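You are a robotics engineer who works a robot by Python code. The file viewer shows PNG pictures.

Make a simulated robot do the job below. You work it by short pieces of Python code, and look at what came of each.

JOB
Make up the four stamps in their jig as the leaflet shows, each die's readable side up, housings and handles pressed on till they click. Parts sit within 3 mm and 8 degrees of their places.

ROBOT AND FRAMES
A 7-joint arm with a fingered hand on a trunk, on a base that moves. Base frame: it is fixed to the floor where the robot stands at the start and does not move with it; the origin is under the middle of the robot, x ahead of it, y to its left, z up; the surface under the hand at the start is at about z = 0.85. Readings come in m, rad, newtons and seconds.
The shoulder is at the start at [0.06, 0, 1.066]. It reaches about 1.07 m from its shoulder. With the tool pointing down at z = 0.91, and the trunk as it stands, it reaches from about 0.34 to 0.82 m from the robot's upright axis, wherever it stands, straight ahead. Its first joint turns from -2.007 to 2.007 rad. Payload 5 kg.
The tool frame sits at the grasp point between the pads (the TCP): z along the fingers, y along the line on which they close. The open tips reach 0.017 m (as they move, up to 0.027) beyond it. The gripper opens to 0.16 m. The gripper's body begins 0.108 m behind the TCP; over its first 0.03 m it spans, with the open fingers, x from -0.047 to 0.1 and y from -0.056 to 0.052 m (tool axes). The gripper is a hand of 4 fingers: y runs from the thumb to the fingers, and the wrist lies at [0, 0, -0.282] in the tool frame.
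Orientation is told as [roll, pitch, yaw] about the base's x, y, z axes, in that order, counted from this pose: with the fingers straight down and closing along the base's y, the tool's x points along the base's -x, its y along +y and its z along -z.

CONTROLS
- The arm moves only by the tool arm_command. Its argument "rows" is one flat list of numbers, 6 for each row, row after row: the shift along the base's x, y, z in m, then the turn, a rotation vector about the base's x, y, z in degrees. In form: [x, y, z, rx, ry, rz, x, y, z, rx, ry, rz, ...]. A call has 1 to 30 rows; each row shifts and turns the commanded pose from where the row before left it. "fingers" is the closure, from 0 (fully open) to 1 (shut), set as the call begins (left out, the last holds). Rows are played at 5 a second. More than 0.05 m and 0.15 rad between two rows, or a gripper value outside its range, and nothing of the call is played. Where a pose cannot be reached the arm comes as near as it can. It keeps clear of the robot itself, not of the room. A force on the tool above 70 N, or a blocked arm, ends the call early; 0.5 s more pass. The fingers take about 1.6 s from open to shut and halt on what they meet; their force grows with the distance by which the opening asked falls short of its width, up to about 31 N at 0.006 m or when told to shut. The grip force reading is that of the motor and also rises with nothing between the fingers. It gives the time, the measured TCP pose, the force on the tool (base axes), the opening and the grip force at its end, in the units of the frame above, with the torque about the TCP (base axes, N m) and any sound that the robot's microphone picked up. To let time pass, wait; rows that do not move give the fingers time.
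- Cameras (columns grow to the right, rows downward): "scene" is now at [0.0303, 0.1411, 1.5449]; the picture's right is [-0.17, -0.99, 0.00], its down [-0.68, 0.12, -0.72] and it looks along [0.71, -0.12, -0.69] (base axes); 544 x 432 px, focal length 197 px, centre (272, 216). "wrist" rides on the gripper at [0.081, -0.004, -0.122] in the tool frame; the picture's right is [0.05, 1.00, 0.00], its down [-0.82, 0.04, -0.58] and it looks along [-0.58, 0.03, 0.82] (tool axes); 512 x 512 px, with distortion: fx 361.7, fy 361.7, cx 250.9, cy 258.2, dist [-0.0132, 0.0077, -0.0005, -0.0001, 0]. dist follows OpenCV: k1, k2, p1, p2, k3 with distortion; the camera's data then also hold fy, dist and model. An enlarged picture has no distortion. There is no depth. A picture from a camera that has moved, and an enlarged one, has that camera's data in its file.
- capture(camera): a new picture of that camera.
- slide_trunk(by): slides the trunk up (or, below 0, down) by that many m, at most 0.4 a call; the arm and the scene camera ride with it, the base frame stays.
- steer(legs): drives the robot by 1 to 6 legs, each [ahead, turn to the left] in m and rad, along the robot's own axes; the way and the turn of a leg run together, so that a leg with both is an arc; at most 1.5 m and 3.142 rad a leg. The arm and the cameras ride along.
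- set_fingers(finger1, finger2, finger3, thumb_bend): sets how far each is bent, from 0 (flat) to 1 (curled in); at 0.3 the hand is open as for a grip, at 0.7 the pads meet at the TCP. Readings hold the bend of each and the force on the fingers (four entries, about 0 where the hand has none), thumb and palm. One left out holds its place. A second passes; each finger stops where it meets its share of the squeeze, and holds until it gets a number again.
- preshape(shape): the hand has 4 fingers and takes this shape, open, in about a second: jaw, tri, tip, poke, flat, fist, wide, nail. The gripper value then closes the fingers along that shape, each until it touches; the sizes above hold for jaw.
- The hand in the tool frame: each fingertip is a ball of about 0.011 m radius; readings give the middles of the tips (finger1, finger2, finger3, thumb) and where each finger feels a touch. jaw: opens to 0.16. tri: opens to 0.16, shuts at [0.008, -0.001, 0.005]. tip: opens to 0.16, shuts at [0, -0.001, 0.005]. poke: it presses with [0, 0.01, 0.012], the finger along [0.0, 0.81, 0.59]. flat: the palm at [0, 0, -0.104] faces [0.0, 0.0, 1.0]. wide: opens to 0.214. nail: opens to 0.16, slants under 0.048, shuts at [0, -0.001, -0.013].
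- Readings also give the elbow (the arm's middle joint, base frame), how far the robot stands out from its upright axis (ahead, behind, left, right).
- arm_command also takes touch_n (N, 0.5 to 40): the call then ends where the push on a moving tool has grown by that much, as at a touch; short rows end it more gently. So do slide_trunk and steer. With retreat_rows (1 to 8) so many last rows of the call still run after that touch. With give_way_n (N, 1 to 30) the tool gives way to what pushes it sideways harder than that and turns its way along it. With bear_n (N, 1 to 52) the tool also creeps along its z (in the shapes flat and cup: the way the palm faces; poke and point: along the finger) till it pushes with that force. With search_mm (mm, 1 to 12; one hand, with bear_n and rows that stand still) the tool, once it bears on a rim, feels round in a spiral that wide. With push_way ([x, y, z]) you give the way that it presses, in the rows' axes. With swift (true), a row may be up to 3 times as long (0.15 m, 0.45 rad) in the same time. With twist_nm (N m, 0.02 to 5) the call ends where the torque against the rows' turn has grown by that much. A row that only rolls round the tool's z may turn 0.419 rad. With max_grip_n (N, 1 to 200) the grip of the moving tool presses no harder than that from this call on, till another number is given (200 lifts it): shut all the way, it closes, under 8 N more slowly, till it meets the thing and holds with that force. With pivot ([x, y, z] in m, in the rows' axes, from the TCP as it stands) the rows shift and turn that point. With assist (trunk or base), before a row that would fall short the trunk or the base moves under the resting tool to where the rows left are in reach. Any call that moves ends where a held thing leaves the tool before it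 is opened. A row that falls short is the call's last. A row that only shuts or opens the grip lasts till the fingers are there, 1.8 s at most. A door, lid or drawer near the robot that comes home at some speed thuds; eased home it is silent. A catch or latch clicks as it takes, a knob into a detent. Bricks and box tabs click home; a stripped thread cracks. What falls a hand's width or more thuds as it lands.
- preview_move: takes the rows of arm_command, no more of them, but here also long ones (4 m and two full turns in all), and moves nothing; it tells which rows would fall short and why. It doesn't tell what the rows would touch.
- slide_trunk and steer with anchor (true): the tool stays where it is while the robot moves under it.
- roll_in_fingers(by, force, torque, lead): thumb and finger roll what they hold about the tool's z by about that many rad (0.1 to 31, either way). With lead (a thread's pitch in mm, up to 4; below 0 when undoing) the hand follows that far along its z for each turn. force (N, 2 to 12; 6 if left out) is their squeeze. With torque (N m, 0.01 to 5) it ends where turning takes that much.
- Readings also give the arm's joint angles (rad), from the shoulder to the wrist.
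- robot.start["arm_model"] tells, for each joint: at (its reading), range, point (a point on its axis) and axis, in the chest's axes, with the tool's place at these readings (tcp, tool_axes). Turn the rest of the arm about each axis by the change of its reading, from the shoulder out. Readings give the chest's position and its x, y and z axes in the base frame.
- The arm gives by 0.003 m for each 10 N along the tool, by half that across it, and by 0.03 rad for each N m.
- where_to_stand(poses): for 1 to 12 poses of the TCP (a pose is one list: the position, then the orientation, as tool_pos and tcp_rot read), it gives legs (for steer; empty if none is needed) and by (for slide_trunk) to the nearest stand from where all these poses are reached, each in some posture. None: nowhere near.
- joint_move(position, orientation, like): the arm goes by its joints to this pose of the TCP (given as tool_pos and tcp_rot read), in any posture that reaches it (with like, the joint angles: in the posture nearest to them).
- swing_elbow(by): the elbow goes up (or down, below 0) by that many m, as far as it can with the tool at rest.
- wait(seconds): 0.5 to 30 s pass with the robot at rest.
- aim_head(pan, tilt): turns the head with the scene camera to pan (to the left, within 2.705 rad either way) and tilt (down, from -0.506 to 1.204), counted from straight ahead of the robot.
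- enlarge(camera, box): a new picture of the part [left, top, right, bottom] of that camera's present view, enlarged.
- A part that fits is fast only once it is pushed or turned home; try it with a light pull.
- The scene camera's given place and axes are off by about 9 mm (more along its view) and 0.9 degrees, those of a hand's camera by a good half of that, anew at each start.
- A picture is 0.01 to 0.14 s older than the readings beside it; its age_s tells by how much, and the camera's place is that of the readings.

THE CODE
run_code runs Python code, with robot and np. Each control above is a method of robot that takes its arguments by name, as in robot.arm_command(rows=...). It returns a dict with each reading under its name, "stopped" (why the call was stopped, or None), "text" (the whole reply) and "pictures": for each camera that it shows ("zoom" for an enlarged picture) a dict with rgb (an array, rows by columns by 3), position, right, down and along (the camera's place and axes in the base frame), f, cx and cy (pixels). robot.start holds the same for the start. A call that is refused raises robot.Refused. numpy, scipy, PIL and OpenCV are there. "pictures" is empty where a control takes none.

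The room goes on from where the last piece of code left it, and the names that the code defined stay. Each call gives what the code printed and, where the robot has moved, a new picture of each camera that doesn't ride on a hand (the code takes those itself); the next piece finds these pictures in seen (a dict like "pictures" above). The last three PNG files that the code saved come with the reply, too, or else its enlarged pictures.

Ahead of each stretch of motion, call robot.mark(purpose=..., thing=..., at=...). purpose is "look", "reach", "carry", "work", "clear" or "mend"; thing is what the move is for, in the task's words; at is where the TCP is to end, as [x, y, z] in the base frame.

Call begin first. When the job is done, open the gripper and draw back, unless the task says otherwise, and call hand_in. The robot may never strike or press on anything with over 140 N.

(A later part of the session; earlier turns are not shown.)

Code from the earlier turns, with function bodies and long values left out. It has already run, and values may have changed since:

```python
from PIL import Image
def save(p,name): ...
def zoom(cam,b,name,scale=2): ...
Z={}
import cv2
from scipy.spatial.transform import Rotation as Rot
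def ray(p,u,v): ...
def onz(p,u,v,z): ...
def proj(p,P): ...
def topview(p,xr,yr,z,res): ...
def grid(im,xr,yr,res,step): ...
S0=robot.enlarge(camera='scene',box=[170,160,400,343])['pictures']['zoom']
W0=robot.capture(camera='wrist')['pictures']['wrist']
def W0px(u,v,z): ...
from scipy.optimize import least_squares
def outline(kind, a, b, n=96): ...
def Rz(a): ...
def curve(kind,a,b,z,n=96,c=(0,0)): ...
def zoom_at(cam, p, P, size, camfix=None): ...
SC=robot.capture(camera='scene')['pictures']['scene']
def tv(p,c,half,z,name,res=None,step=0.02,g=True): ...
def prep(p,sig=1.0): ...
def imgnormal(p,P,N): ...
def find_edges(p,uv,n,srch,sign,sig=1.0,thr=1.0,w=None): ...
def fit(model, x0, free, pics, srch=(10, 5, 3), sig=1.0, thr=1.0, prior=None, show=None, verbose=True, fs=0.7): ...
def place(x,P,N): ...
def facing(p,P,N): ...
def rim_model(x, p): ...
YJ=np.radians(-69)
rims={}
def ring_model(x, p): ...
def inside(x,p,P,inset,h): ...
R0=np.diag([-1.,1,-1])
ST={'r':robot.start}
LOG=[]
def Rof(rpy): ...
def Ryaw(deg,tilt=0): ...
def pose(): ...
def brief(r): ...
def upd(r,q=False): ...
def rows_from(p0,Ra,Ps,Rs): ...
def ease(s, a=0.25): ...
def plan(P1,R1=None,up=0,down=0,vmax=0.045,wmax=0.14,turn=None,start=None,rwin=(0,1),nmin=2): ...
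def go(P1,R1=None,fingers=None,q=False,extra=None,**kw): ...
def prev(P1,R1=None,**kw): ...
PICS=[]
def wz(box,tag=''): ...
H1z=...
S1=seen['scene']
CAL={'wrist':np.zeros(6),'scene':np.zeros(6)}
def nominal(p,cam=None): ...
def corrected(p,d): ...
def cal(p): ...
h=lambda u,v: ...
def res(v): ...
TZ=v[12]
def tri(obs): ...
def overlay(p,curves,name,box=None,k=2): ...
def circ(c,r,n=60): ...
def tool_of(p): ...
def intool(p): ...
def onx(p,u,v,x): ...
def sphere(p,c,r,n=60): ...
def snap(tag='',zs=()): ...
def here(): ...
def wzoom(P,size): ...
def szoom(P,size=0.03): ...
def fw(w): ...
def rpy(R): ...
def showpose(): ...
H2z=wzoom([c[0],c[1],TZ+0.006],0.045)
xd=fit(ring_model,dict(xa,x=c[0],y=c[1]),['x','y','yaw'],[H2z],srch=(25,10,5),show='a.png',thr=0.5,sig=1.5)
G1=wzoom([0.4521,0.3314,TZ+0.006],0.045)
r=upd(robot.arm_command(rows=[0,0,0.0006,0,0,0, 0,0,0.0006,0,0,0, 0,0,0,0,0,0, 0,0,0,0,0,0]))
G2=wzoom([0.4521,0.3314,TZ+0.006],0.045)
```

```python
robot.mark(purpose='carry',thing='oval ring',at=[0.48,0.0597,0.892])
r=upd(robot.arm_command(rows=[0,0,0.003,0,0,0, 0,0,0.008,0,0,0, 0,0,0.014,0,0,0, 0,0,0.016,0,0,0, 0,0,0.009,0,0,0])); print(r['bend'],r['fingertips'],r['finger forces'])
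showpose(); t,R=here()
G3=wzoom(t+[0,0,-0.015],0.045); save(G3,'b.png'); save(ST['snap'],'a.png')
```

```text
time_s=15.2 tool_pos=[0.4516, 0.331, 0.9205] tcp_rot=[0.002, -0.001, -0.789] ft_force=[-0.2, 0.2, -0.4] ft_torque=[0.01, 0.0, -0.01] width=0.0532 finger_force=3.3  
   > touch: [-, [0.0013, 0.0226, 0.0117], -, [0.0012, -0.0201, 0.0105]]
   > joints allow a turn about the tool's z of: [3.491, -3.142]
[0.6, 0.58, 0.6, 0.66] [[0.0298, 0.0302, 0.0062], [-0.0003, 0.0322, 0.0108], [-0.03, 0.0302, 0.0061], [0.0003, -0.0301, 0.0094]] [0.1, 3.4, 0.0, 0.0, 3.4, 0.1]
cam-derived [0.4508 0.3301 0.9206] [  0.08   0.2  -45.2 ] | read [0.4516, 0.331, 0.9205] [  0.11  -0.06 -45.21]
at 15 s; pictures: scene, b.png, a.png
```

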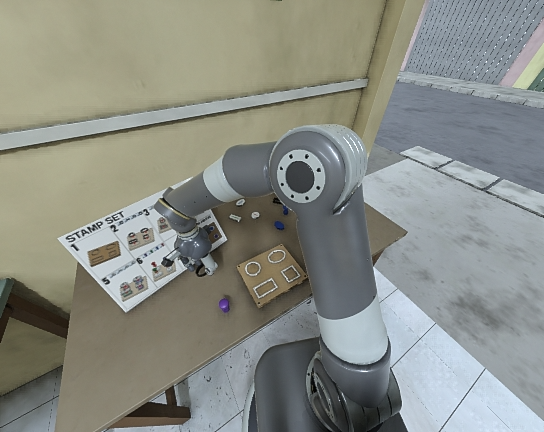

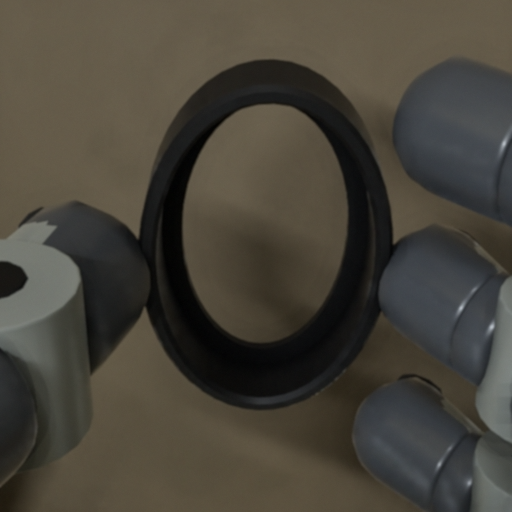

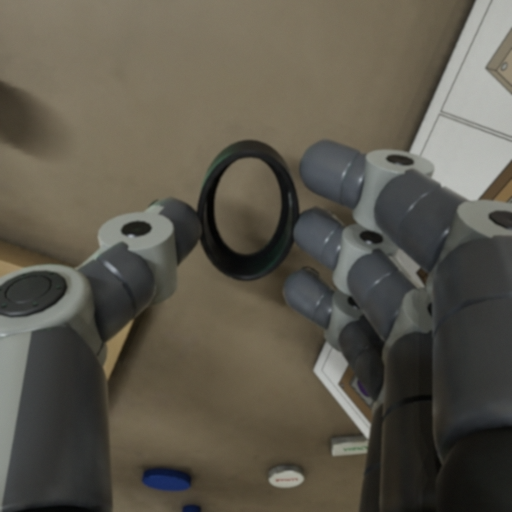

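```python
TZ=0.850
xg=fit(ring_model,dict(xd,z=TZ),['x','y','yaw','a','b','h','w','l'],[G1],srch=(10,5,4),thr=0.5,sig=1.5)
xg2=fit(ring_model,dict(xd,z=TZ),['x','y','yaw','a','b','h','w','l'],[H2z],srch=(10,5,4),thr=0.5,sig=1.5)
t,R=here()
xh=fit(ring_model,dict(xg,x=t[0],y=t[1],z=t[2]-0.022,rx=0,ry=0),['x','y','z','yaw','rx','ry'],[G3],srch=(20,10,5,3),thr=0.5,sig=1.5,show='a.png')
def Robj(x): return Rot.from_rotvec([x.get('rx',0),x.get('ry',0),0]).as_matrix()@Rz(x['yaw'])
def inhand(x,tR=None):
    t,R=tR or here(); o=R.T@(np.array([x['x'],x['y'],x['z']])-t); Ro=R.T@Robj(x)
    print('in hand',(o*1000).round(1),'rot',np.degrees(Rot.from_matrix(R0@Ro).as_euler('xyz')).round(1)); return o,Ro
IH=inhand(xh)
r=go([0.480,0.0597,0.918],Ryaw(-69),start=here(),up=0.015,down=0.015,vmax=0.04)
showpose(); print(r['finger forces'])
P1z=wzoom([0.48,0.0597,0.885],0.055); save(P1z,'b.png'); save(ST['snap'],'c.png')
```

```text
{'x': 0.4521, 'y': 0.3301, 'yaw': -0.7781, 'a': 0.0325, 'b': 0.023, 'h': 0.0107, 'w': 0.0024, 'l': 0.009} n 123 med 0.77 inl 0.69
{'x': 0.4532, 'y': 0.3302, 'yaw': -0.8019, 'a': 0.0325, 'b': 0.023, 'h': 0.0063, 'w': 0.0019, 'l': 0.0082} n 128 med 0.36 inl 0.74
{'x': 0.4544, 'y': 0.3289, 'z': 0.8917, 'yaw': -0.796, 'rx': -0.087, 'ry': -0.0772} n 107 med 0.28 inl 0.88
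in hand [-3.5  1.6 28.9] rot [-0.4 -6.9 -0.4]
time_s=17.4 tool_pos=[0.48, 0.0587, 0.9171] tcp_rot=[-0.006, -0.003, -1.201] ft_force=[-0.5, -0.3, -0.1] ft_torque=[0.0, 0.03, -0.01] width=0.0532 finger_force=3.6  
   > touch: [-, [0.0013, 0.0241, 0.0108], -, [0.0019, -0.0199, 0.01]]
   > joints allow a turn about the tool's z of: [3.491, -3.142]
cam-derived [0.4804 0.0594 0.918 ] [ -0.52  -0.23 -68.88] | read [0.48, 0.0587, 0.9171] [ -0.34  -0.17 -68.81]
[0.0, 3.3, 0.0, 0.0, 3.3, 0.0]
at 17 s; pictures: scene, a.png, b.png, c.png
```

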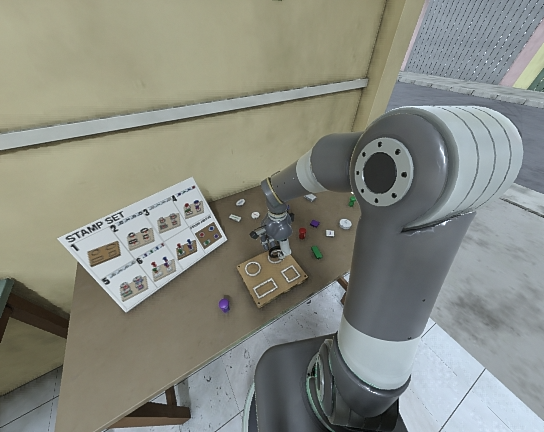

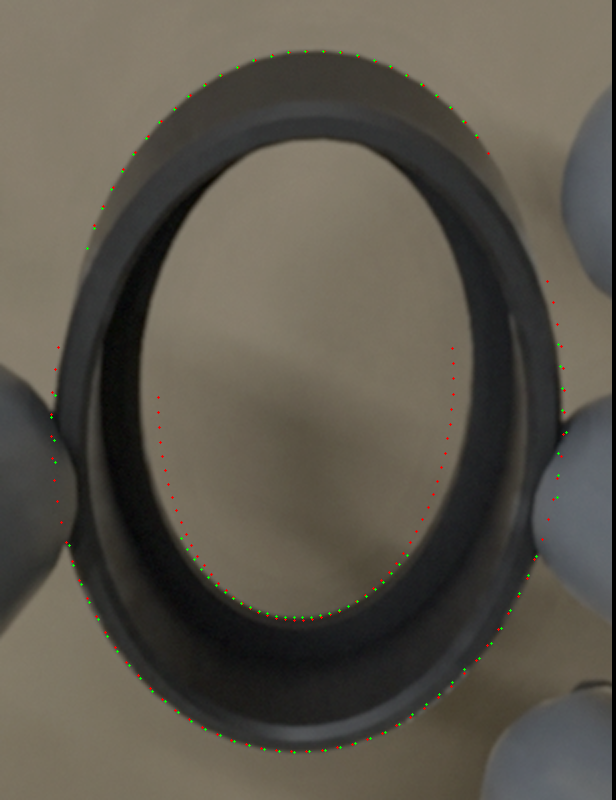

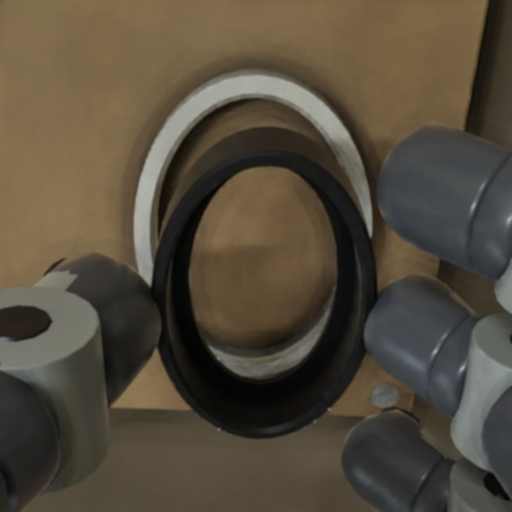

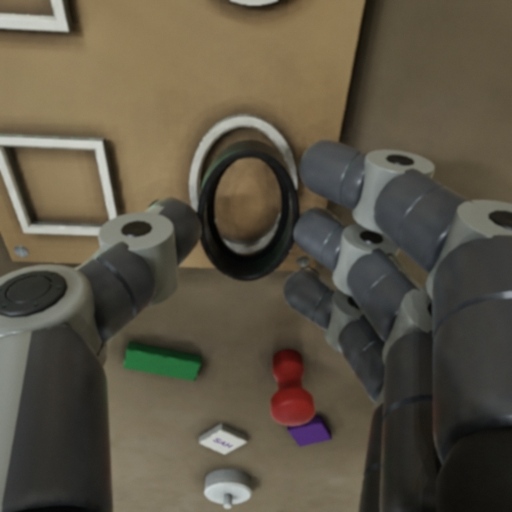

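```python
P1=ST['snap']; P1sq=wzoom([0.395,0.022,0.872],0.045); P1far=wz([100,320,292,512]); P1far['reading']=LOG[-1]; cal(P1far); P1far2=cal(wz([220,320,412,512]))
S2=szoom([0.42,0.09,0.87],0.1)
# jig model in its own frame: u along the long side (to the right), v away from the robot
KIND={'round':'e','oval':'e','rect':'r','sq':'r'}
J=dict(x=0.42,y=0.09,z=0.868,yaw=YJ,rh=0.0045,c=0.0015,w=0.0046,A=0.104,B=0.0905)
for n,x in rims.items():
    L=Rz(YJ).T@np.array([x['x']-0.425,x['y']-0.075,0]); J[n+'u'],J[n+'v']=L[:2]; J[n+'a'],J[n+'b']=x['a'],x['b']
J['x'],J['y']=0.425-0.0077,0.075+0.0165
def jig_model(x,p):
    out=[]
    for n,k in KIND.items():
        if n not in x.get('use',KIND): continue
        c=(x[n+'u'],x[n+'v']); a,b=x[n+'a'],x[n+'b']
        Po,No=place(x,*curve(k,a+x['w'],b+x['w'],x['rh'],64,c)); out.append((Po,No,-1,np.ones(64,bool)))
        if x.get('inner',True):
            Pi,Ni=place(x,*curve(k,a,b,x['rh']-x['c'],64,c)); out.append((Pi,Ni,1,np.ones(64,bool)))
    Pp,Np=place(x,*curve('r',x['A'],x['B'],0,96,(x.get('pu',0),x.get('pv',0)))); out.append((Pp,Np,-1,np.ones(96,bool),[0.7,0.3,0]))
    return out
J['pu']=0;J['pv']=0
J=fit(jig_model,J,['x','y','yaw'],[Z['c']],srch=(8,4),sig=0.6)
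J=fit(jig_model,J,['A','B','pu','pv'],[Z['c']],srch=(8,4),sig=0.6)
J=fit(jig_model,J,['A','B','pu','pv','w','c']+[n+s for n in KIND for s in 'uvab'],[Z['c']],srch=(3,2),sig=0.6,show='a.png')
def handmask(p,extra=None):
    # keep only pixels that are brown or bright (jig), grown a little
    im=prep(p,1.0); brown=(im[...,0]-im[...,2])>8
    m=cv2.dilate(brown.astype(np.uint8),np.ones((9,9),np.uint8))>0
    return m
Jw={}
for nm,p in [('W0',W0),('H1',H1z['jig']),('P1',P1),('P1z',P1z),('P1sq',P1sq)]:
    Jw[nm]=fit(jig_model,J,['x','y','yaw'],[p],srch=(10,5,3),thr=3,show={'P1':'b.png','H1':'c.png'}.get(nm))
```

```text
{'x': 0.4205, 'y': 0.0907, 'yaw': -1.2035} n 608 med 1.14 inl 0.66
{'A': 0.1049, 'B': 0.09, 'pu': -0.0006, 'pv': -0.0002} n 608 med 1.06 inl 0.7
{'A': 0.1049, 'B': 0.09, 'pu': -0.0006, 'pv': -0.0002, 'w': 0.0046, 'c': 0.0017, 'roundu': -0.0555, 'roundv': 0.0455, 'rounda': 0.0246, 'roundb': 0.0245, 'ovalu': 0.0517, 'ovalv': 0.0457, 'ovala': 0.0324, 'ovalb': 0.0225, 'rectu': -0.0522, 'rectv': -0.0469, 'recta': 0.0336, 'rectb': 0.0166, 'squ': 0.055, 'sqv': -0.0467, 'sqa': 0.0215, 'sqb': 0.0216} n 608 med 0.1 inl 1.0
{'x': 0.4197, 'y': 0.0915, 'yaw': -1.2021} n 297 med 0.28 inl 0.99
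{'x': 0.4209, 'y': 0.0877, 'yaw': -1.2054} n 430 med 0.6 inl 0.88
{'x': 0.4185, 'y': 0.089, 'yaw': -1.204} n 267 med 0.59 inl 0.82
{'x': 0.4194, 'y': 0.0892, 'yaw': -1.2105} n 105 med 0.83 inl 0.73
{'x': 0.4187, 'y': 0.0889, 'yaw': -1.1951} n 67 med 0.43 inl 0.78
at 17 s; pictures: a.png, c.png, b.png
```

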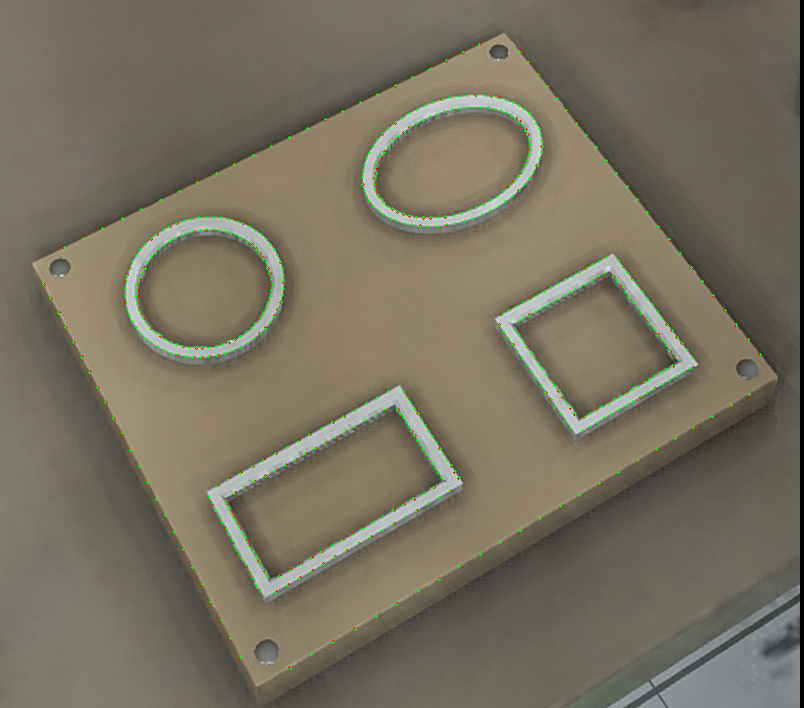

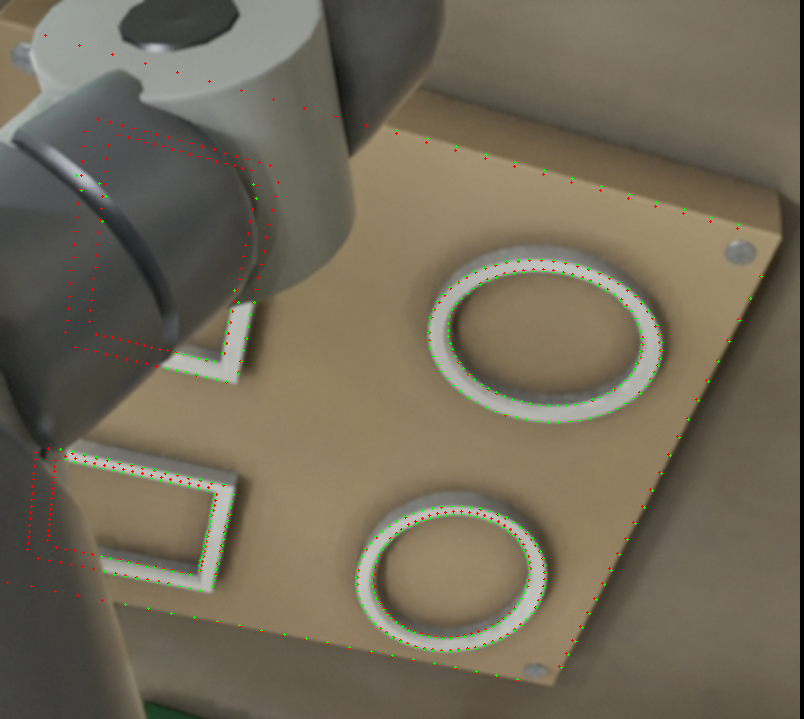

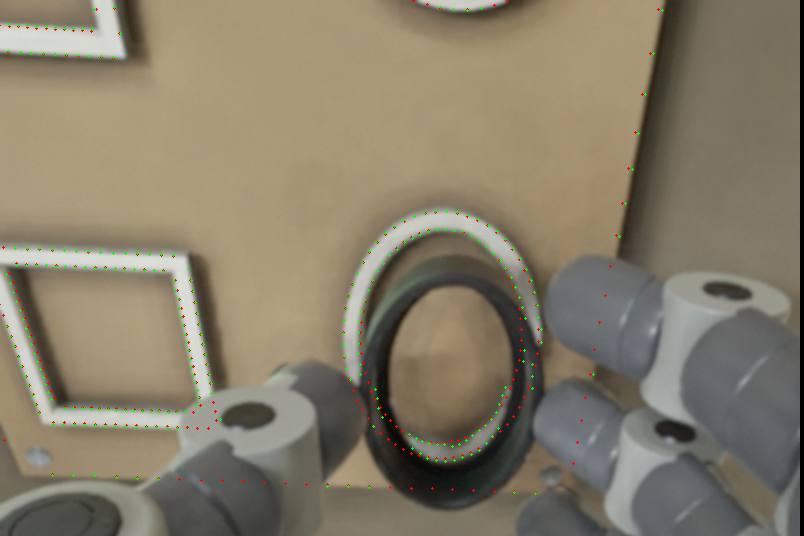

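```python
def prism_model(x,p):
    n=x.get('n',64)
    Pt,N=place(x,*curve(x['k'],x['a'],x['b'],x['h'],n)); Pb,_=place(x,*curve(x['k'],x['a'],x['b'],0,n)); f=facing(p,Pt,N)
    w=x.get('col')
    if w is None: return [(Pt,N,-1,np.ones(n,bool)),(Pb,N,-1,f>0.25)]
    return [(Pt,N,-1,f<0.0,w),(Pb,N,-1,f>0.05,w)]
COL=dict(green=[-1,1,0],blue=[-0.7,-0.3,1],purple=[0.2,-1.2,1],red=[1,-0.8,-0.2])
def collect(model,x,p,sr=3,sig=1.0,thr=1.0,tol=1.5):
    o=[]
    for c in model(x,p):
        P,N,sign,vis=c[:4]; uv,n=imgnormal(p,P,N); q,ok,pk=find_edges(p,uv,n,sr,sign,sig,thr,c[4] if len(c)>4 else None)
        ok&=vis&(np.abs(((uv-q)*n).sum(1))<tol); o.append((q,n,ok))
    return o
OBJ={'jig':dict(J)}; MOD={'jig':jig_model}; OBS=[]
def observe(name,p,srch=(10,5,3),thr=2,show=None,free=('x','y','yaw'),x0=None,tol=1.5,sig=1.0,add=True,verbose=True):
    cal(p); x=x0 or OBJ[name]; fr=[k for k in free if not(k=='yaw' and x.get('k')=='e' and abs(x['a']-x['b'])<0.001)]
    if verbose: print(name,end=' ')
    y=fit(MOD[name],x,fr,[p],srch=srch,thr=thr,show=show,sig=sig,verbose=verbose)
    if add: OBS.append((name,p,collect(MOD[name],y,p,srch[-1],sig,thr,tol)))
    return y
for p in [Z['c'],S2,W0,H1z['jig'],P1,P1z,P1sq]+[q for q in PICS[2:-1]]: observe('jig',p,thr=3,free=('x','y','z','yaw'))
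def defp(name,k,x,y,yaw,a,b,h,col=None,model=prism_model,**kw):
    OBJ[name]=dict(k=k,x=x,y=y,z=TZ,yaw=np.radians(yaw),a=a,b=b,h=h,col=col,**kw); MOD[name]=model
defp('pad_rect','r',0.483,-0.113,7,0.029,0.012,0.007,COL['green'])
defp('pad_sq','r',0.641,-0.153,-42,0.0165,0.0165,0.007,COL['purple'])
defp('pad_oval','e',0.658,0.0145,20,0.028,0.018,0.007,COL['blue'])
defp('die_sq','r',0.570,-0.202,-18,0.0175,0.0175,0.007)
defp('die_round','e',0.748,0.117,0,0.020,0.020,0.007)
defp('die_oval','e',0.857,0.186,-25,0.028,0.018,0.007)
fr=('x','y','yaw','a','b','h')
for n,pz,sh in [('pad_rect',Z['wb'],'a.png'),('pad_sq',Z['wb'],None),('pad_oval',Z['wc'],None),('die_sq',Z['wb'],'b.png'),('die_round',Z['wc'],None),('die_oval',Z['wc'],'c.png')]:
    y=observe(n,pz,srch=(8,4),add=False); OBJ[n]=observe(n,pz,srch=(4,3),x0=y,free=('x','y','yaw','a','b'),show=sh,add=False)
```

```text
jig {'x': 0.4204, 'y': 0.0907, 'z': 0.8681, 'yaw': -1.2027} n 608 med 0.12 inl 1.0
jig {'x': 0.4203, 'y': 0.0905, 'z': 0.8682, 'yaw': -1.2026} n 568 med 0.14 inl 0.97
jig {'x': 0.4197, 'y': 0.0914, 'z': 0.8684, 'yaw': -1.202} n 297 med 0.26 inl 1.0
jig {'x': 0.4203, 'y': 0.089, 'z': 0.8691, 'yaw': -1.2046} n 430 med 0.39 inl 0.87
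jig {'x': 0.4186, 'y': 0.0895, 'z': 0.8694, 'yaw': -1.2038} n 260 med 0.38 inl 0.92
jig {'x': 0.4192, 'y': 0.0896, 'z': 0.869, 'yaw': -1.2114} n 104 med 0.62 inl 0.8
jig {'x': 0.4196, 'y': 0.0897, 'z': 0.8691, 'yaw': -1.2002} n 66 med 0.33 inl 0.83
jig {'x': 0.4199, 'y': 0.089, 'z': 0.869, 'yaw': -1.2042} n 441 med 0.46 inl 0.95
jig {'x': 0.4207, 'y': 0.0894, 'z': 0.8689, 'yaw': -1.2026} n 303 med 0.29 inl 0.87
jig {'x': 0.4208, 'y': 0.0895, 'z': 0.8689, 'yaw': -1.2024} n 303 med 0.28 inl 0.88
jig {'x': 0.4193, 'y': 0.0978, 'z': 0.8746, 'yaw': -1.1995} n 82 med 0.28 inl 0.87
jig {'x': 0.4192, 'y': 0.0979, 'z': 0.8748, 'yaw': -1.1996} n 81 med 0.3 inl 0.88
jig {'x': 0.4233, 'y': 0.0906, 'z': 0.8688, 'yaw': -1.1638} n 27 med 0.78 inl 0.74
jig {'x': 0.4226, 'y': 0.1016, 'z': 0.8782, 'yaw': -1.1459} n 20 med 0.66 inl 0.9
jig {'x': 0.4273, 'y': 0.077, 'z': 0.8705, 'yaw': -1.193} n 15 med 0.15 inl 1.0
jig {'x': 0.4273, 'y': 0.0846, 'z': 0.8607, 'yaw': -1.1472} n 60 med 0.93 inl 0.7
pad_rect {'x': 0.4841, 'y': -0.1099, 'yaw': 0.1086} n 64 med 0.49 inl 1.0
pad_rect {'x': 0.484, 'y': -0.1099, 'yaw': 0.1088, 'a': 0.0288, 'b': 0.0118} n 64 med 0.13 inl 1.0
pad_sq {'x': 0.6441, 'y': -0.1549, 'yaw': -0.7324} n 64 med 0.16 inl 1.0
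pad_sq {'x': 0.644, 'y': -0.1548, 'yaw': -0.731, 'a': 0.0166, 'b': 0.0166} n 64 med 0.11 inl 1.0
pad_oval {'x': 0.6609, 'y': 0.015, 'yaw': 0.479} n 61 med 0.2 inl 0.89
pad_oval {'x': 0.6609, 'y': 0.015, 'yaw': 0.4732, 'a': 0.0279, 'b': 0.0179} n 61 med 0.26 inl 0.95
die_sq {'x': 0.5717, 'y': -0.203, 'yaw': -0.3168} n 80 med 0.7 inl 0.75
die_sq {'x': 0.5719, 'y': -0.2031, 'yaw': -0.338, 'a': 0.017, 'b': 0.017} n 80 med 0.22 inl 1.0
die_round {'x': 0.7501, 'y': 0.1182} n 82 med 0.28 inl 0.94
die_round {'x': 0.7501, 'y': 0.1182, 'a': 0.0201, 'b': 0.02} n 84 med 0.26 inl 0.94
die_oval {'x': 0.8594, 'y': 0.1864, 'yaw': -0.7254} n 86 med 0.51 inl 0.97
die_oval {'x': 0.8594, 'y': 0.1864, 'yaw': -0.7266, 'a': 0.0278, 'b': 0.0182} n 87 med 0.36 inl 0.95
at 17 s; pictures: a.png, b.png, c.png
```

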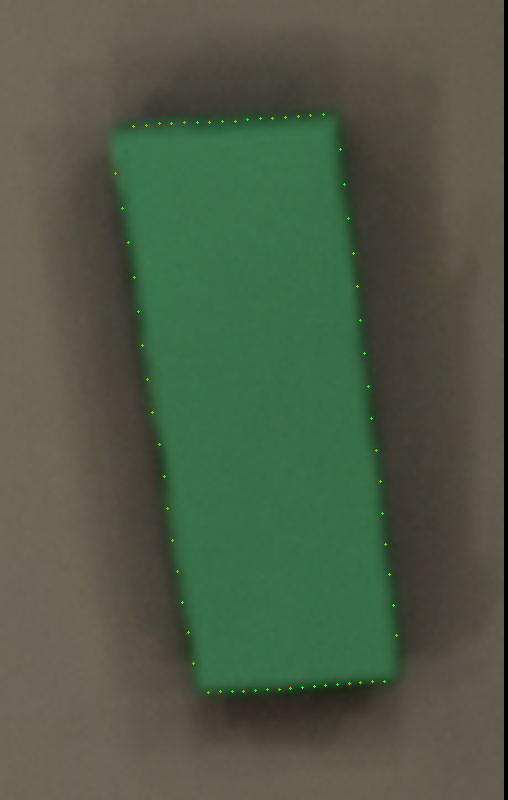

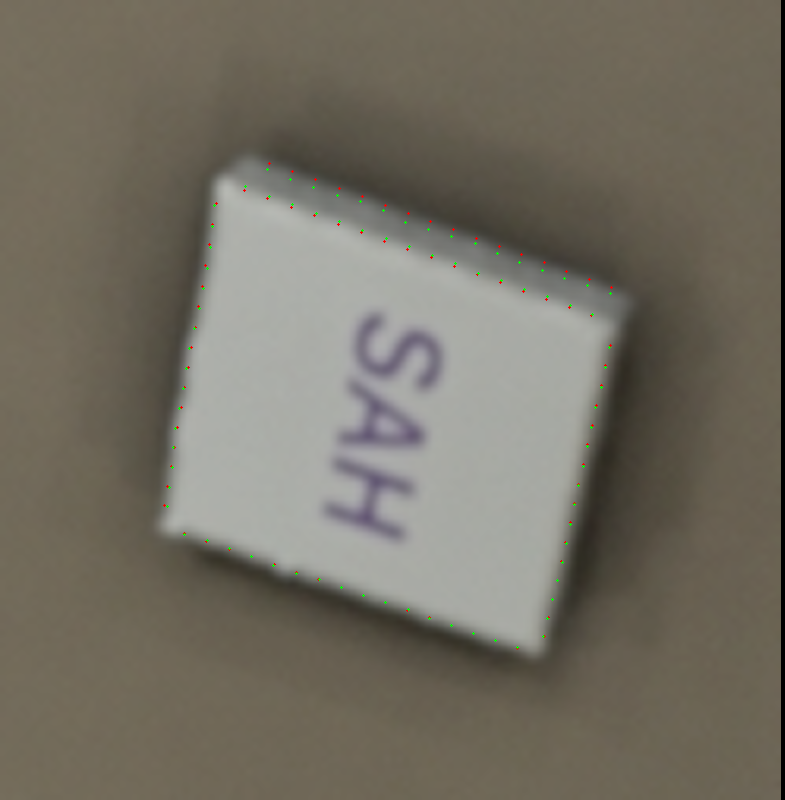

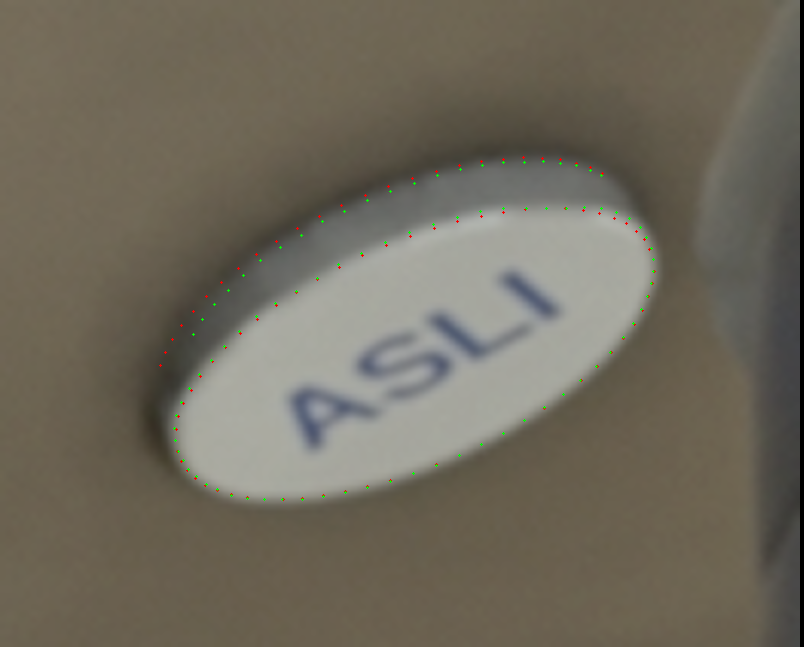

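```python
OBS=OBS[:10]
for n,ps in [('pad_rect',[Z['wb'],P1far,H1z['far']]),('pad_sq',[Z['wb'],Z['b']]),('pad_oval',[Z['wc'],Z['a'],H1z['far2']]),('die_sq',[Z['wb'],Z['b'],P1far,H1z['far']]),('die_round',[Z['wc'],Z['a'],H1z['far2']]),('die_oval',[Z['wc'],Z['a']])]:
    for p in ps: observe(n,p,srch=(8,4,3),tol=2)
def gkey(p): return tuple(np.round(nominal(p)[0],4))
def BA(free,obs=None,pose_sd=(0.0003,0.0005),prior={},apply=True,px=2.0):
    obs=obs or OBS
    keys=[(n,k) for n in free for k in free[n]]; groups=sorted({gkey(p) for _,p,_ in obs if p['cam']=='wrist'}) if pose_sd else []
    sg=sorted({gkey(p) for _,p,_ in obs if p['cam']=='scene'})
    v0=np.r_[CAL['wrist'],CAL['scene'],[OBJ[n][k] for n,k in keys],np.zeros(6*len(groups))]
    def unpack(v):
        O={n:dict(OBJ[n]) for n in OBJ}
        for (n,k),a in zip(keys,v[12:]): O[n][k]=a
        return {'wrist':v[:6],'scene':v[6:12]},O,v[12+len(keys):].reshape(-1,6)
    def res(v,split=False):
        c,O,G=unpack(v); r=[]
        for n,p,o in obs:
            d=c[p['cam']]+(G[groups.index(gkey(p))] if groups and p['cam']=='wrist' else 0); q=corrected(p,d)
            r.append(np.concatenate([((proj(q,cu[0][ok])-e[ok])*nn[ok]).sum(1) for cu,(e,nn,ok) in zip(MOD[n](O[n],q),o)])/px)
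        if split: return r
        pr=[v[:3]/0.003,v[3:6]/0.006,v[6:9]/0.006,v[9:12]/0.01]+[[(O[n][k]-m)/s] for (n,k),(m,s) in prior.items()]
        if groups: pr+=[G[:,:3].ravel()/pose_sd[0],G[:,3:].ravel()/pose_sd[1]]
        return np.concatenate(r+pr)
    s=least_squares(res,v0,x_scale=0.001,max_nfev=8); v=s.x; sd=np.sqrt(np.diag(np.linalg.inv(s.jac.T@s.jac)))
    c,O,G=unpack(v); np.set_printoptions(suppress=True,linewidth=160)
    print('wrist',(v[:6]*1000).round(1),'sd',(sd[:6]*1000).round(1)); print('scene',(v[6:12]*1000).round(1),'sd',(sd[6:12]*1000).round(1))
    for n in free: print(n,{k:round(float(O[n][k]),4) for k in free[n]})
    print('rms',[round(float(np.sqrt(np.mean(r**2))*px),2) for r in res(v,True)])
    if groups: print('pose dev',(G*1000).round(1).tolist())
    if apply:
        CAL.update(c); OBJ.update(O)
    return s
jf=['x','y','z','yaw','rh','c','w','A','B','pu','pv']+[n+s for n in KIND for s in 'uvab' if n+s not in('ovalu','ovalv')]
flat=['pad_rect','pad_sq','pad_oval','die_sq','die_round','die_oval']
free={'jig':jf}; free.update({n:['x','y','a','b','h']+(['yaw'] if n!='die_round' else []) for n in flat})
import time; t0=time.time()
s=BA(free,pose_sd=None,apply=False); print(time.time()-t0)
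s=BA(free,pose_sd=(0.0004,0.0005)); print(time.time()-t0)
```

```text
pad_rect {'x': 0.484, 'y': -0.1099, 'yaw': 0.1088} n 64 med 0.13 inl 1.0
pad_rect {'x': 0.4827, 'y': -0.1152, 'yaw': 0.1124} n 64 med 1.02 inl 0.5
pad_rect {'x': 0.4852, 'y': -0.1151, 'yaw': 0.0997} n 48 med 0.2 inl 0.75
pad_sq {'x': 0.6439, 'y': -0.1548, 'yaw': -0.7307} n 64 med 0.1 inl 1.0
pad_sq {'x': 0.6438, 'y': -0.1548, 'yaw': -0.7213} n 64 med 0.32 inl 1.0
pad_oval {'x': 0.661, 'y': 0.015, 'yaw': 0.4731} n 62 med 0.26 inl 0.98
pad_oval {'x': 0.6613, 'y': 0.0142, 'yaw': 0.4631} n 62 med 0.14 inl 1.0
pad_oval {'x': 0.6628, 'y': 0.0097, 'yaw': 0.4787} n 64 med 0.5 inl 0.66
die_sq {'x': 0.5719, 'y': -0.2031, 'yaw': -0.3377} n 80 med 0.23 inl 1.0
die_sq {'x': 0.5719, 'y': -0.2035, 'yaw': -0.3407} n 80 med 0.19 inl 1.0
die_sq {'x': 0.5719, 'y': -0.2084, 'yaw': -0.3406} n 96 med 0.49 inl 0.94
die_sq {'x': 0.5734, 'y': -0.2094, 'yaw': -0.3458} n 96 med 0.46 inl 0.86
die_round {'x': 0.7501, 'y': 0.1182} n 83 med 0.26 inl 0.95
die_round {'x': 0.7508, 'y': 0.1182} n 85 med 0.31 inl 0.98
die_round {'x': 0.7536, 'y': 0.1135} n 90 med 0.37 inl 1.0
die_oval {'x': 0.8594, 'y': 0.1864, 'yaw': -0.7266} n 87 med 0.36 inl 0.95
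die_oval {'x': 0.8604, 'y': 0.1866, 'yaw': -0.7151} n 89 med 0.32 inl 0.98
wrist [ 0.9  0.7  1.  -6.  10.4 11.9] sd [0.2 0.3 0.3 0.5 0.5 0.4]
scene [-10.5   6.4  10.   -7.4  -4.7   2.5] sd [0.9 1.2 0.6 1.3 1.  0.7]
jig {'x': 0.4177, 'y': 0.091, 'z': 0.8659, 'yaw': -1.204, 'rh': 0.0056, 'c': 0.0014, 'w': 0.0048, 'A': 0.1049, 'B': 0.0898, 'pu': -0.0001, 'pv': 0.0008, 'roundu': -0.0551, 'roundv': 0.0457, 'rounda': 0.0243, 'roundb': 0.0242, 'ovala': 0.0323, 'ovalb': 0.0223, 'rectu': -0.0522, 'rectv': -0.0463, 'recta': 0.0334, 'rectb': 0.0164, 'squ': 0.0548, 'sqv': -0.0463, 'sqa': 0.0214, 'sqb': 0.0213}
pad_rect {'x': 0.481, 'y': -0.1098, 'a': 0.0286, 'b': 0.0119, 'h': 0.0072, 'yaw': 0.1069}
pad_sq {'x': 0.6395, 'y': -0.1547, 'a': 0.0164, 'b': 0.0163, 'h': 0.0081, 'yaw': -0.7308}
pad_oval {'x': 0.6571, 'y': 0.0139, 'a': 0.0275, 'b': 0.0177, 'h': 0.0077, 'yaw': 0.4675}
die_sq {'x': 0.5686, 'y': -0.2033, 'a': 0.0171, 'b': 0.017, 'h': 0.0062, 'yaw': -0.3404}
die_round {'x': 0.7471, 'y': 0.1165, 'a': 0.0201, 'b': 0.0198, 'h': 0.0065}
die_oval {'x': 0.8562, 'y': 0.1844, 'a': 0.0278, 'b': 0.0182, 'h': 0.0059, 'yaw': -0.7103}
rms [0.28, 0.3, 0.26, 0.54, 0.85, 0.67, 1.18, 0.62, 0.66, 0.73, 0.54, 0.32, 0.82, 0.25, 0.26, 0.55, 0.39, 0.42, 0.51, 0.25, 0.41, 0.66, 0.61, 0.41, 0.72, 0.3, 0.38]
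2.945232391357422
wrist [ 1.5  1.4  0.5 -5.5  8.4 11.3] sd [0.7 0.6 0.6 0.8 1.1 1.2]
scene [-10.9   4.8   9.9  -8.4  -4.2   2.7] sd [1.3 1.3 1.2 1.3 1.5 1.2]
jig {'x': 0.4181, 'y': 0.091, 'z': 0.8665, 'yaw': -1.2042, 'rh': 0.0055, 'c': 0.0014, 'w': 0.0048, 'A': 0.1049, 'B': 0.0898, 'pu': -0.0001, 'pv': 0.0008, 'roundu': -0.0551, 'roundv': 0.0457, 'rounda': 0.0243, 'roundb': 0.0242, 'ovala': 0.0323, 'ovalb': 0.0223, 'rectu': -0.0522, 'rectv': -0.0462, 'recta': 0.0334, 'rectb': 0.0164, 'squ': 0.0548, 'sqv': -0.0462, 'sqa': 0.0214, 'sqb': 0.0214}
pad_rect {'x': 0.4814, 'y': -0.11, 'a': 0.0286, 'b': 0.0117, 'h': 0.0075, 'yaw': 0.1061}
pad_sq {'x': 0.6406, 'y': -0.1553, 'a': 0.0167, 'b': 0.0165, 'h': 0.0074, 'yaw': -0.7314}
pad_oval {'x': 0.658, 'y': 0.0138, 'a': 0.0275, 'b': 0.0178, 'h': 0.0076, 'yaw': 0.467}
die_sq {'x': 0.5692, 'y': -0.2038, 'a': 0.0171, 'b': 0.017, 'h': 0.0062, 'yaw': -0.3398}
die_round {'x': 0.7481, 'y': 0.1165, 'a': 0.0202, 'b': 0.0199, 'h': 0.0063}
die_oval {'x': 0.8572, 'y': 0.1842, 'a': 0.0279, 'b': 0.0182, 'h': 0.0059, 'yaw': -0.7109}
rms [0.26, 0.29, 0.27, 0.36, 0.82, 0.71, 1.23, 0.57, 0.4, 0.38, 0.34, 0.27, 0.52, 0.26, 0.28, 0.58, 0.42, 0.51, 0.39, 0.2, 0.27, 0.5, 0.37, 0.32, 0.45, 0.27, 0.33]
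pose dev [[0.4, -0.1, 0.3, 0.2, 0.4, -0.6], [-0.3, 0.0, -0.2, -0.1, -0.2, 0.1], [-0.2, 0.0, -0.2, -0.1, -0.1, 0.0], [0.1, 0.2, -0.3, -0.2, -0.2, 0.6], [0.1, -0.1, 0.4, 0.2, 0.2, -0.0]]
7.08526086807251
at 17 s; pictures: none, as the robot has not moved
```

```python
for p in list(Z.values())+list(H1z.values())+PICS+[S0,S1,S2,SC,G1,G2,G3,H2z,P1z,P1sq,P1far,P1far2]: cal(p)
def enh(p,name,k=2,box=None,gain=2.5):
    a=p['rgb'].astype(float); a=np.clip(a*gain,0,255).astype(np.uint8)
    if box: a=a[box[1]:box[3],box[0]:box[2]]
    Image.fromarray(cv2.resize(a,None,fx=k,fy=k,interpolation=cv2.INTER_CUBIC)).save(name)
enh(G1,'a.png',box=(80,40,420,440)); enh(G3,'b.png',box=(100,40,440,440))
S3=szoom([0.48,0.06,0.89]); enh(S3,'c.png',k=4,box=(160,120,390,310),gain=1.6)
```

```text
at 17 s; pictures: a.png, b.png, c.png
```

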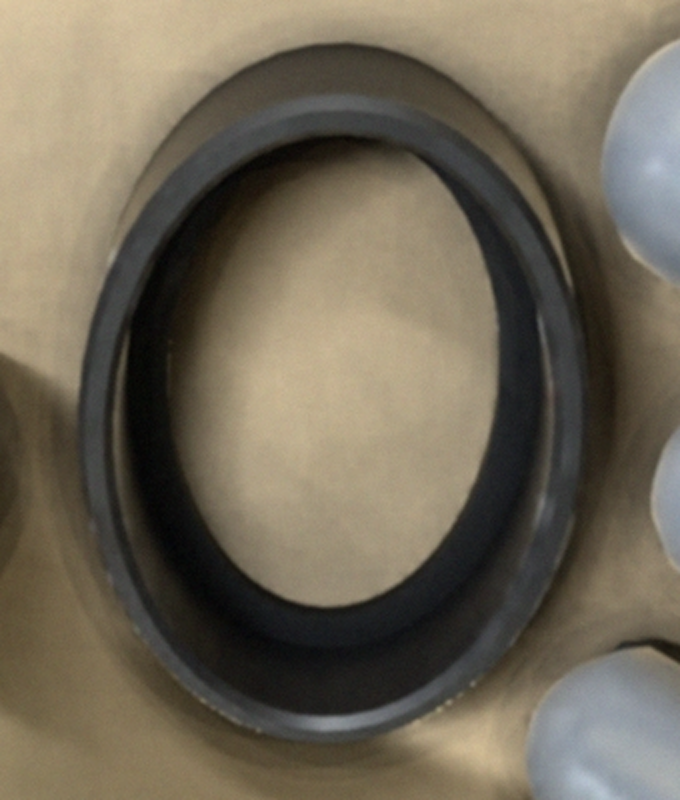

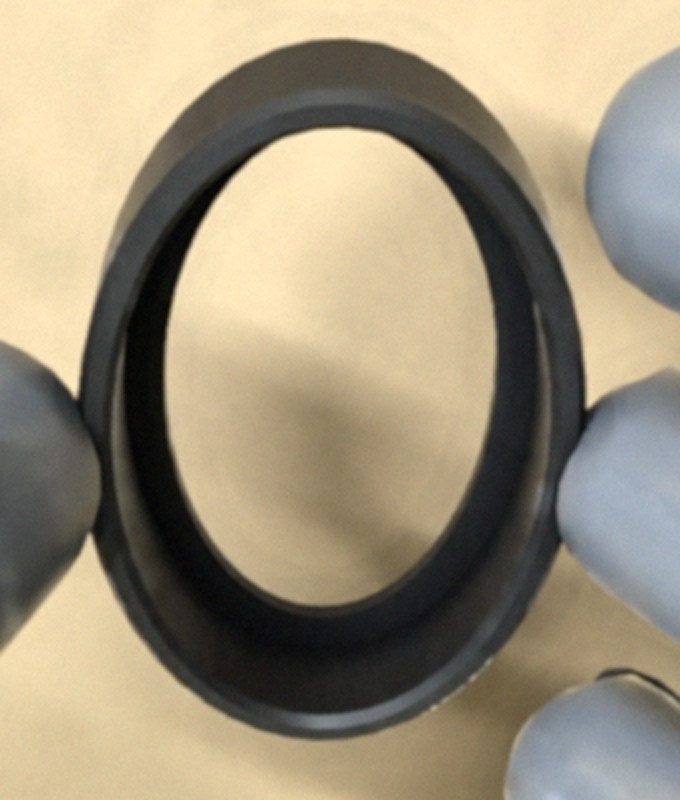

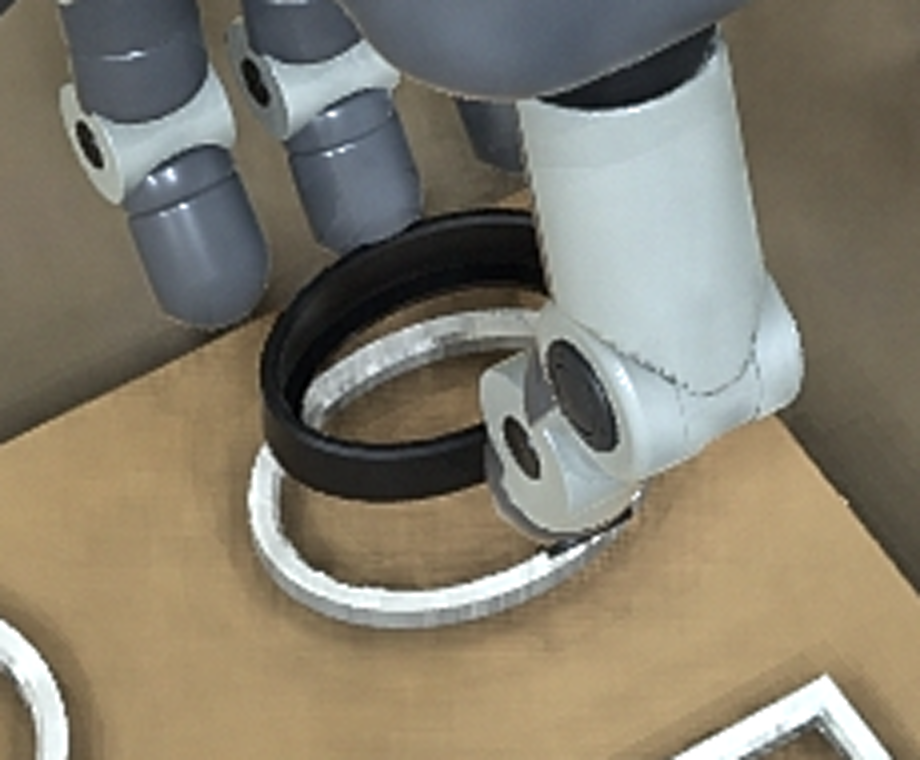

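```python
def inside(x,p,P,inset,h):
    R=Robj(x); c=np.array([x['x'],x['y'],x['z']]); o=R.T@(p['position']-c); d=(P-c)@R-o; L=o+d*((h-o[2])/d[:,2])[:,None]
    a,b=x['a']-inset,x['b']-inset
    return ((L[:,0]/a)**2+(L[:,1]/b)**2<1) if x['k']=='e' else (abs(L[:,0])<a)&(abs(L[:,1])<b)
def ring_model(x,p):
    k,a,b=x['k'],x['a'],x['b']
    Pt,N=place(x,*curve(k,a,b,x['h'])); Pb,_=place(x,*curve(k,a,b,0)); f=facing(p,Pt,N)
    Pi,Ni=place(x,*curve(k,a-x['w'],b-x['w'],x['h'])); Pl,Nl=place(x,*curve(k,a-x['l'],b-x['l'],0))
    return [(Pt,N,1,f<-0.02),(Pb,N,1,f>0.05),(Pi,Ni,-1,(f>0.1)&inside(x,p,Pi,x['l']+0.0005,0)),(Pl,Nl,-1,(f<-0.02)&inside(x,p,Pl,x['w']+0.0005,x['h']))]
def fingermask(p,grow=0.003):
    # hide the fingertips and distal links of the hand
    t,R=tool_of(p) if p['cam']=='wrist' else here(); m=np.ones(p['rgb'].shape[:2],np.uint8); ft=np.array(p.get('reading',LOG[-1])['fingertips'])
    for i,c in enumerate(ft):
        sg=1 if i<3 else -1
        for s in np.linspace(0,1,6):
            C=t+R@(c+s*np.array([0,sg*0.012,-0.028])); u=proj(p,C); d=(C-p['position'])@p['along']
            if np.all(np.abs(u)<1e4): cv2.circle(m,(int(u[0]),int(u[1])),int((0.011+grow+0.002*s)/d*p['f']),0,-1)
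    p['mask']=m>0; return p
for p in (G3,P1z,G1): fingermask(p)
base=dict(k='e',a=0.0316,b=0.0216,h=0.0125,w=0.0029,l=0.0068)
t,R=tool_of(G3)
y=fit(ring_model,dict(base,x=t[0],y=t[1],z=t[2]-0.023,yaw=np.radians(-45),rx=0,ry=0),['x','y','z','yaw','rx','ry','a','b','h','w','l'],[G3],srch=(20,10,5,3),thr=1,prior={'a':(0.0316,0.00002)},show='a.png'); inhand(y,(t,R))
base.update({k:y[k] for k in 'abhwl'})
t,R=here()
y1=fit(ring_model,dict(base,x=t[0],y=t[1],z=t[2]-0.023,yaw=YJ,rx=0,ry=0),['x','y','z','yaw','rx','ry'],[P1z],srch=(12,6,3),thr=1); inhand(y1)
y2=fit(ring_model,y1,['x','y','z','yaw','rx','ry'],[P1z,S3],srch=(3,3),thr=1,show='b.png'); inhand(y2)
y3=fit(ring_model,dict(base,x=0.452,y=0.331,z=TZ,yaw=np.radians(-45)),['x','y','z','yaw'],[G1],srch=(10,4,2),thr=1,show='c.png')
def pocket(n,dz=0):
    j=OBJ['jig']; return Rz(j['yaw'])@np.array([j[n+'u'],j[n+'v'],dz])+[j['x'],j['y'],j['z']]
print('pocket',pocket('oval'))
yj=fit(jig_model,OBJ['jig'],['x','y','yaw'],[P1z,P1sq,P1],srch=(3,2),thr=3)
```

```text
{'x': 0.4508, 'y': 0.332, 'z': 0.8941, 'yaw': -0.7939, 'rx': -0.0112, 'ry': -0.0085, 'a': 0.0316, 'b': 0.0219, 'h': 0.0133, 'w': 0.003, 'l': 0.0066} n 139 med 0.15 inl 1.0
in hand [ 1.3  1.3 26.6] rot [-0.2 -1.  -0.3]
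{'x': 0.481, 'y': 0.061, 'z': 0.8915, 'yaw': -1.2083, 'rx': -0.0227, 'ry': 0.0078} n 135 med 0.28 inl 0.95
in hand [ 1.3  1.4 26.4] rot [-0.4 -0.8 -0.3]
{'x': 0.4808, 'y': 0.0614, 'z': 0.8924, 'yaw': -1.2041, 'rx': -0.0107, 'ry': 0.0258} n 277 med 0.46 inl 0.89
in hand [ 1.7  1.4 25.6] rot [-1.1  0.2 -0.1]
{'x': 0.4515, 'y': 0.3315, 'z': 0.8496, 'yaw': -0.8493} n 74 med 0.54 inl 0.88
pocket [0.47925479 0.059155   0.86652626]
{'x': 0.4176, 'y': 0.0907, 'yaw': -1.203} n 475 med 0.52 inl 0.94
at 17 s; pictures: a.png, b.png, c.png
```

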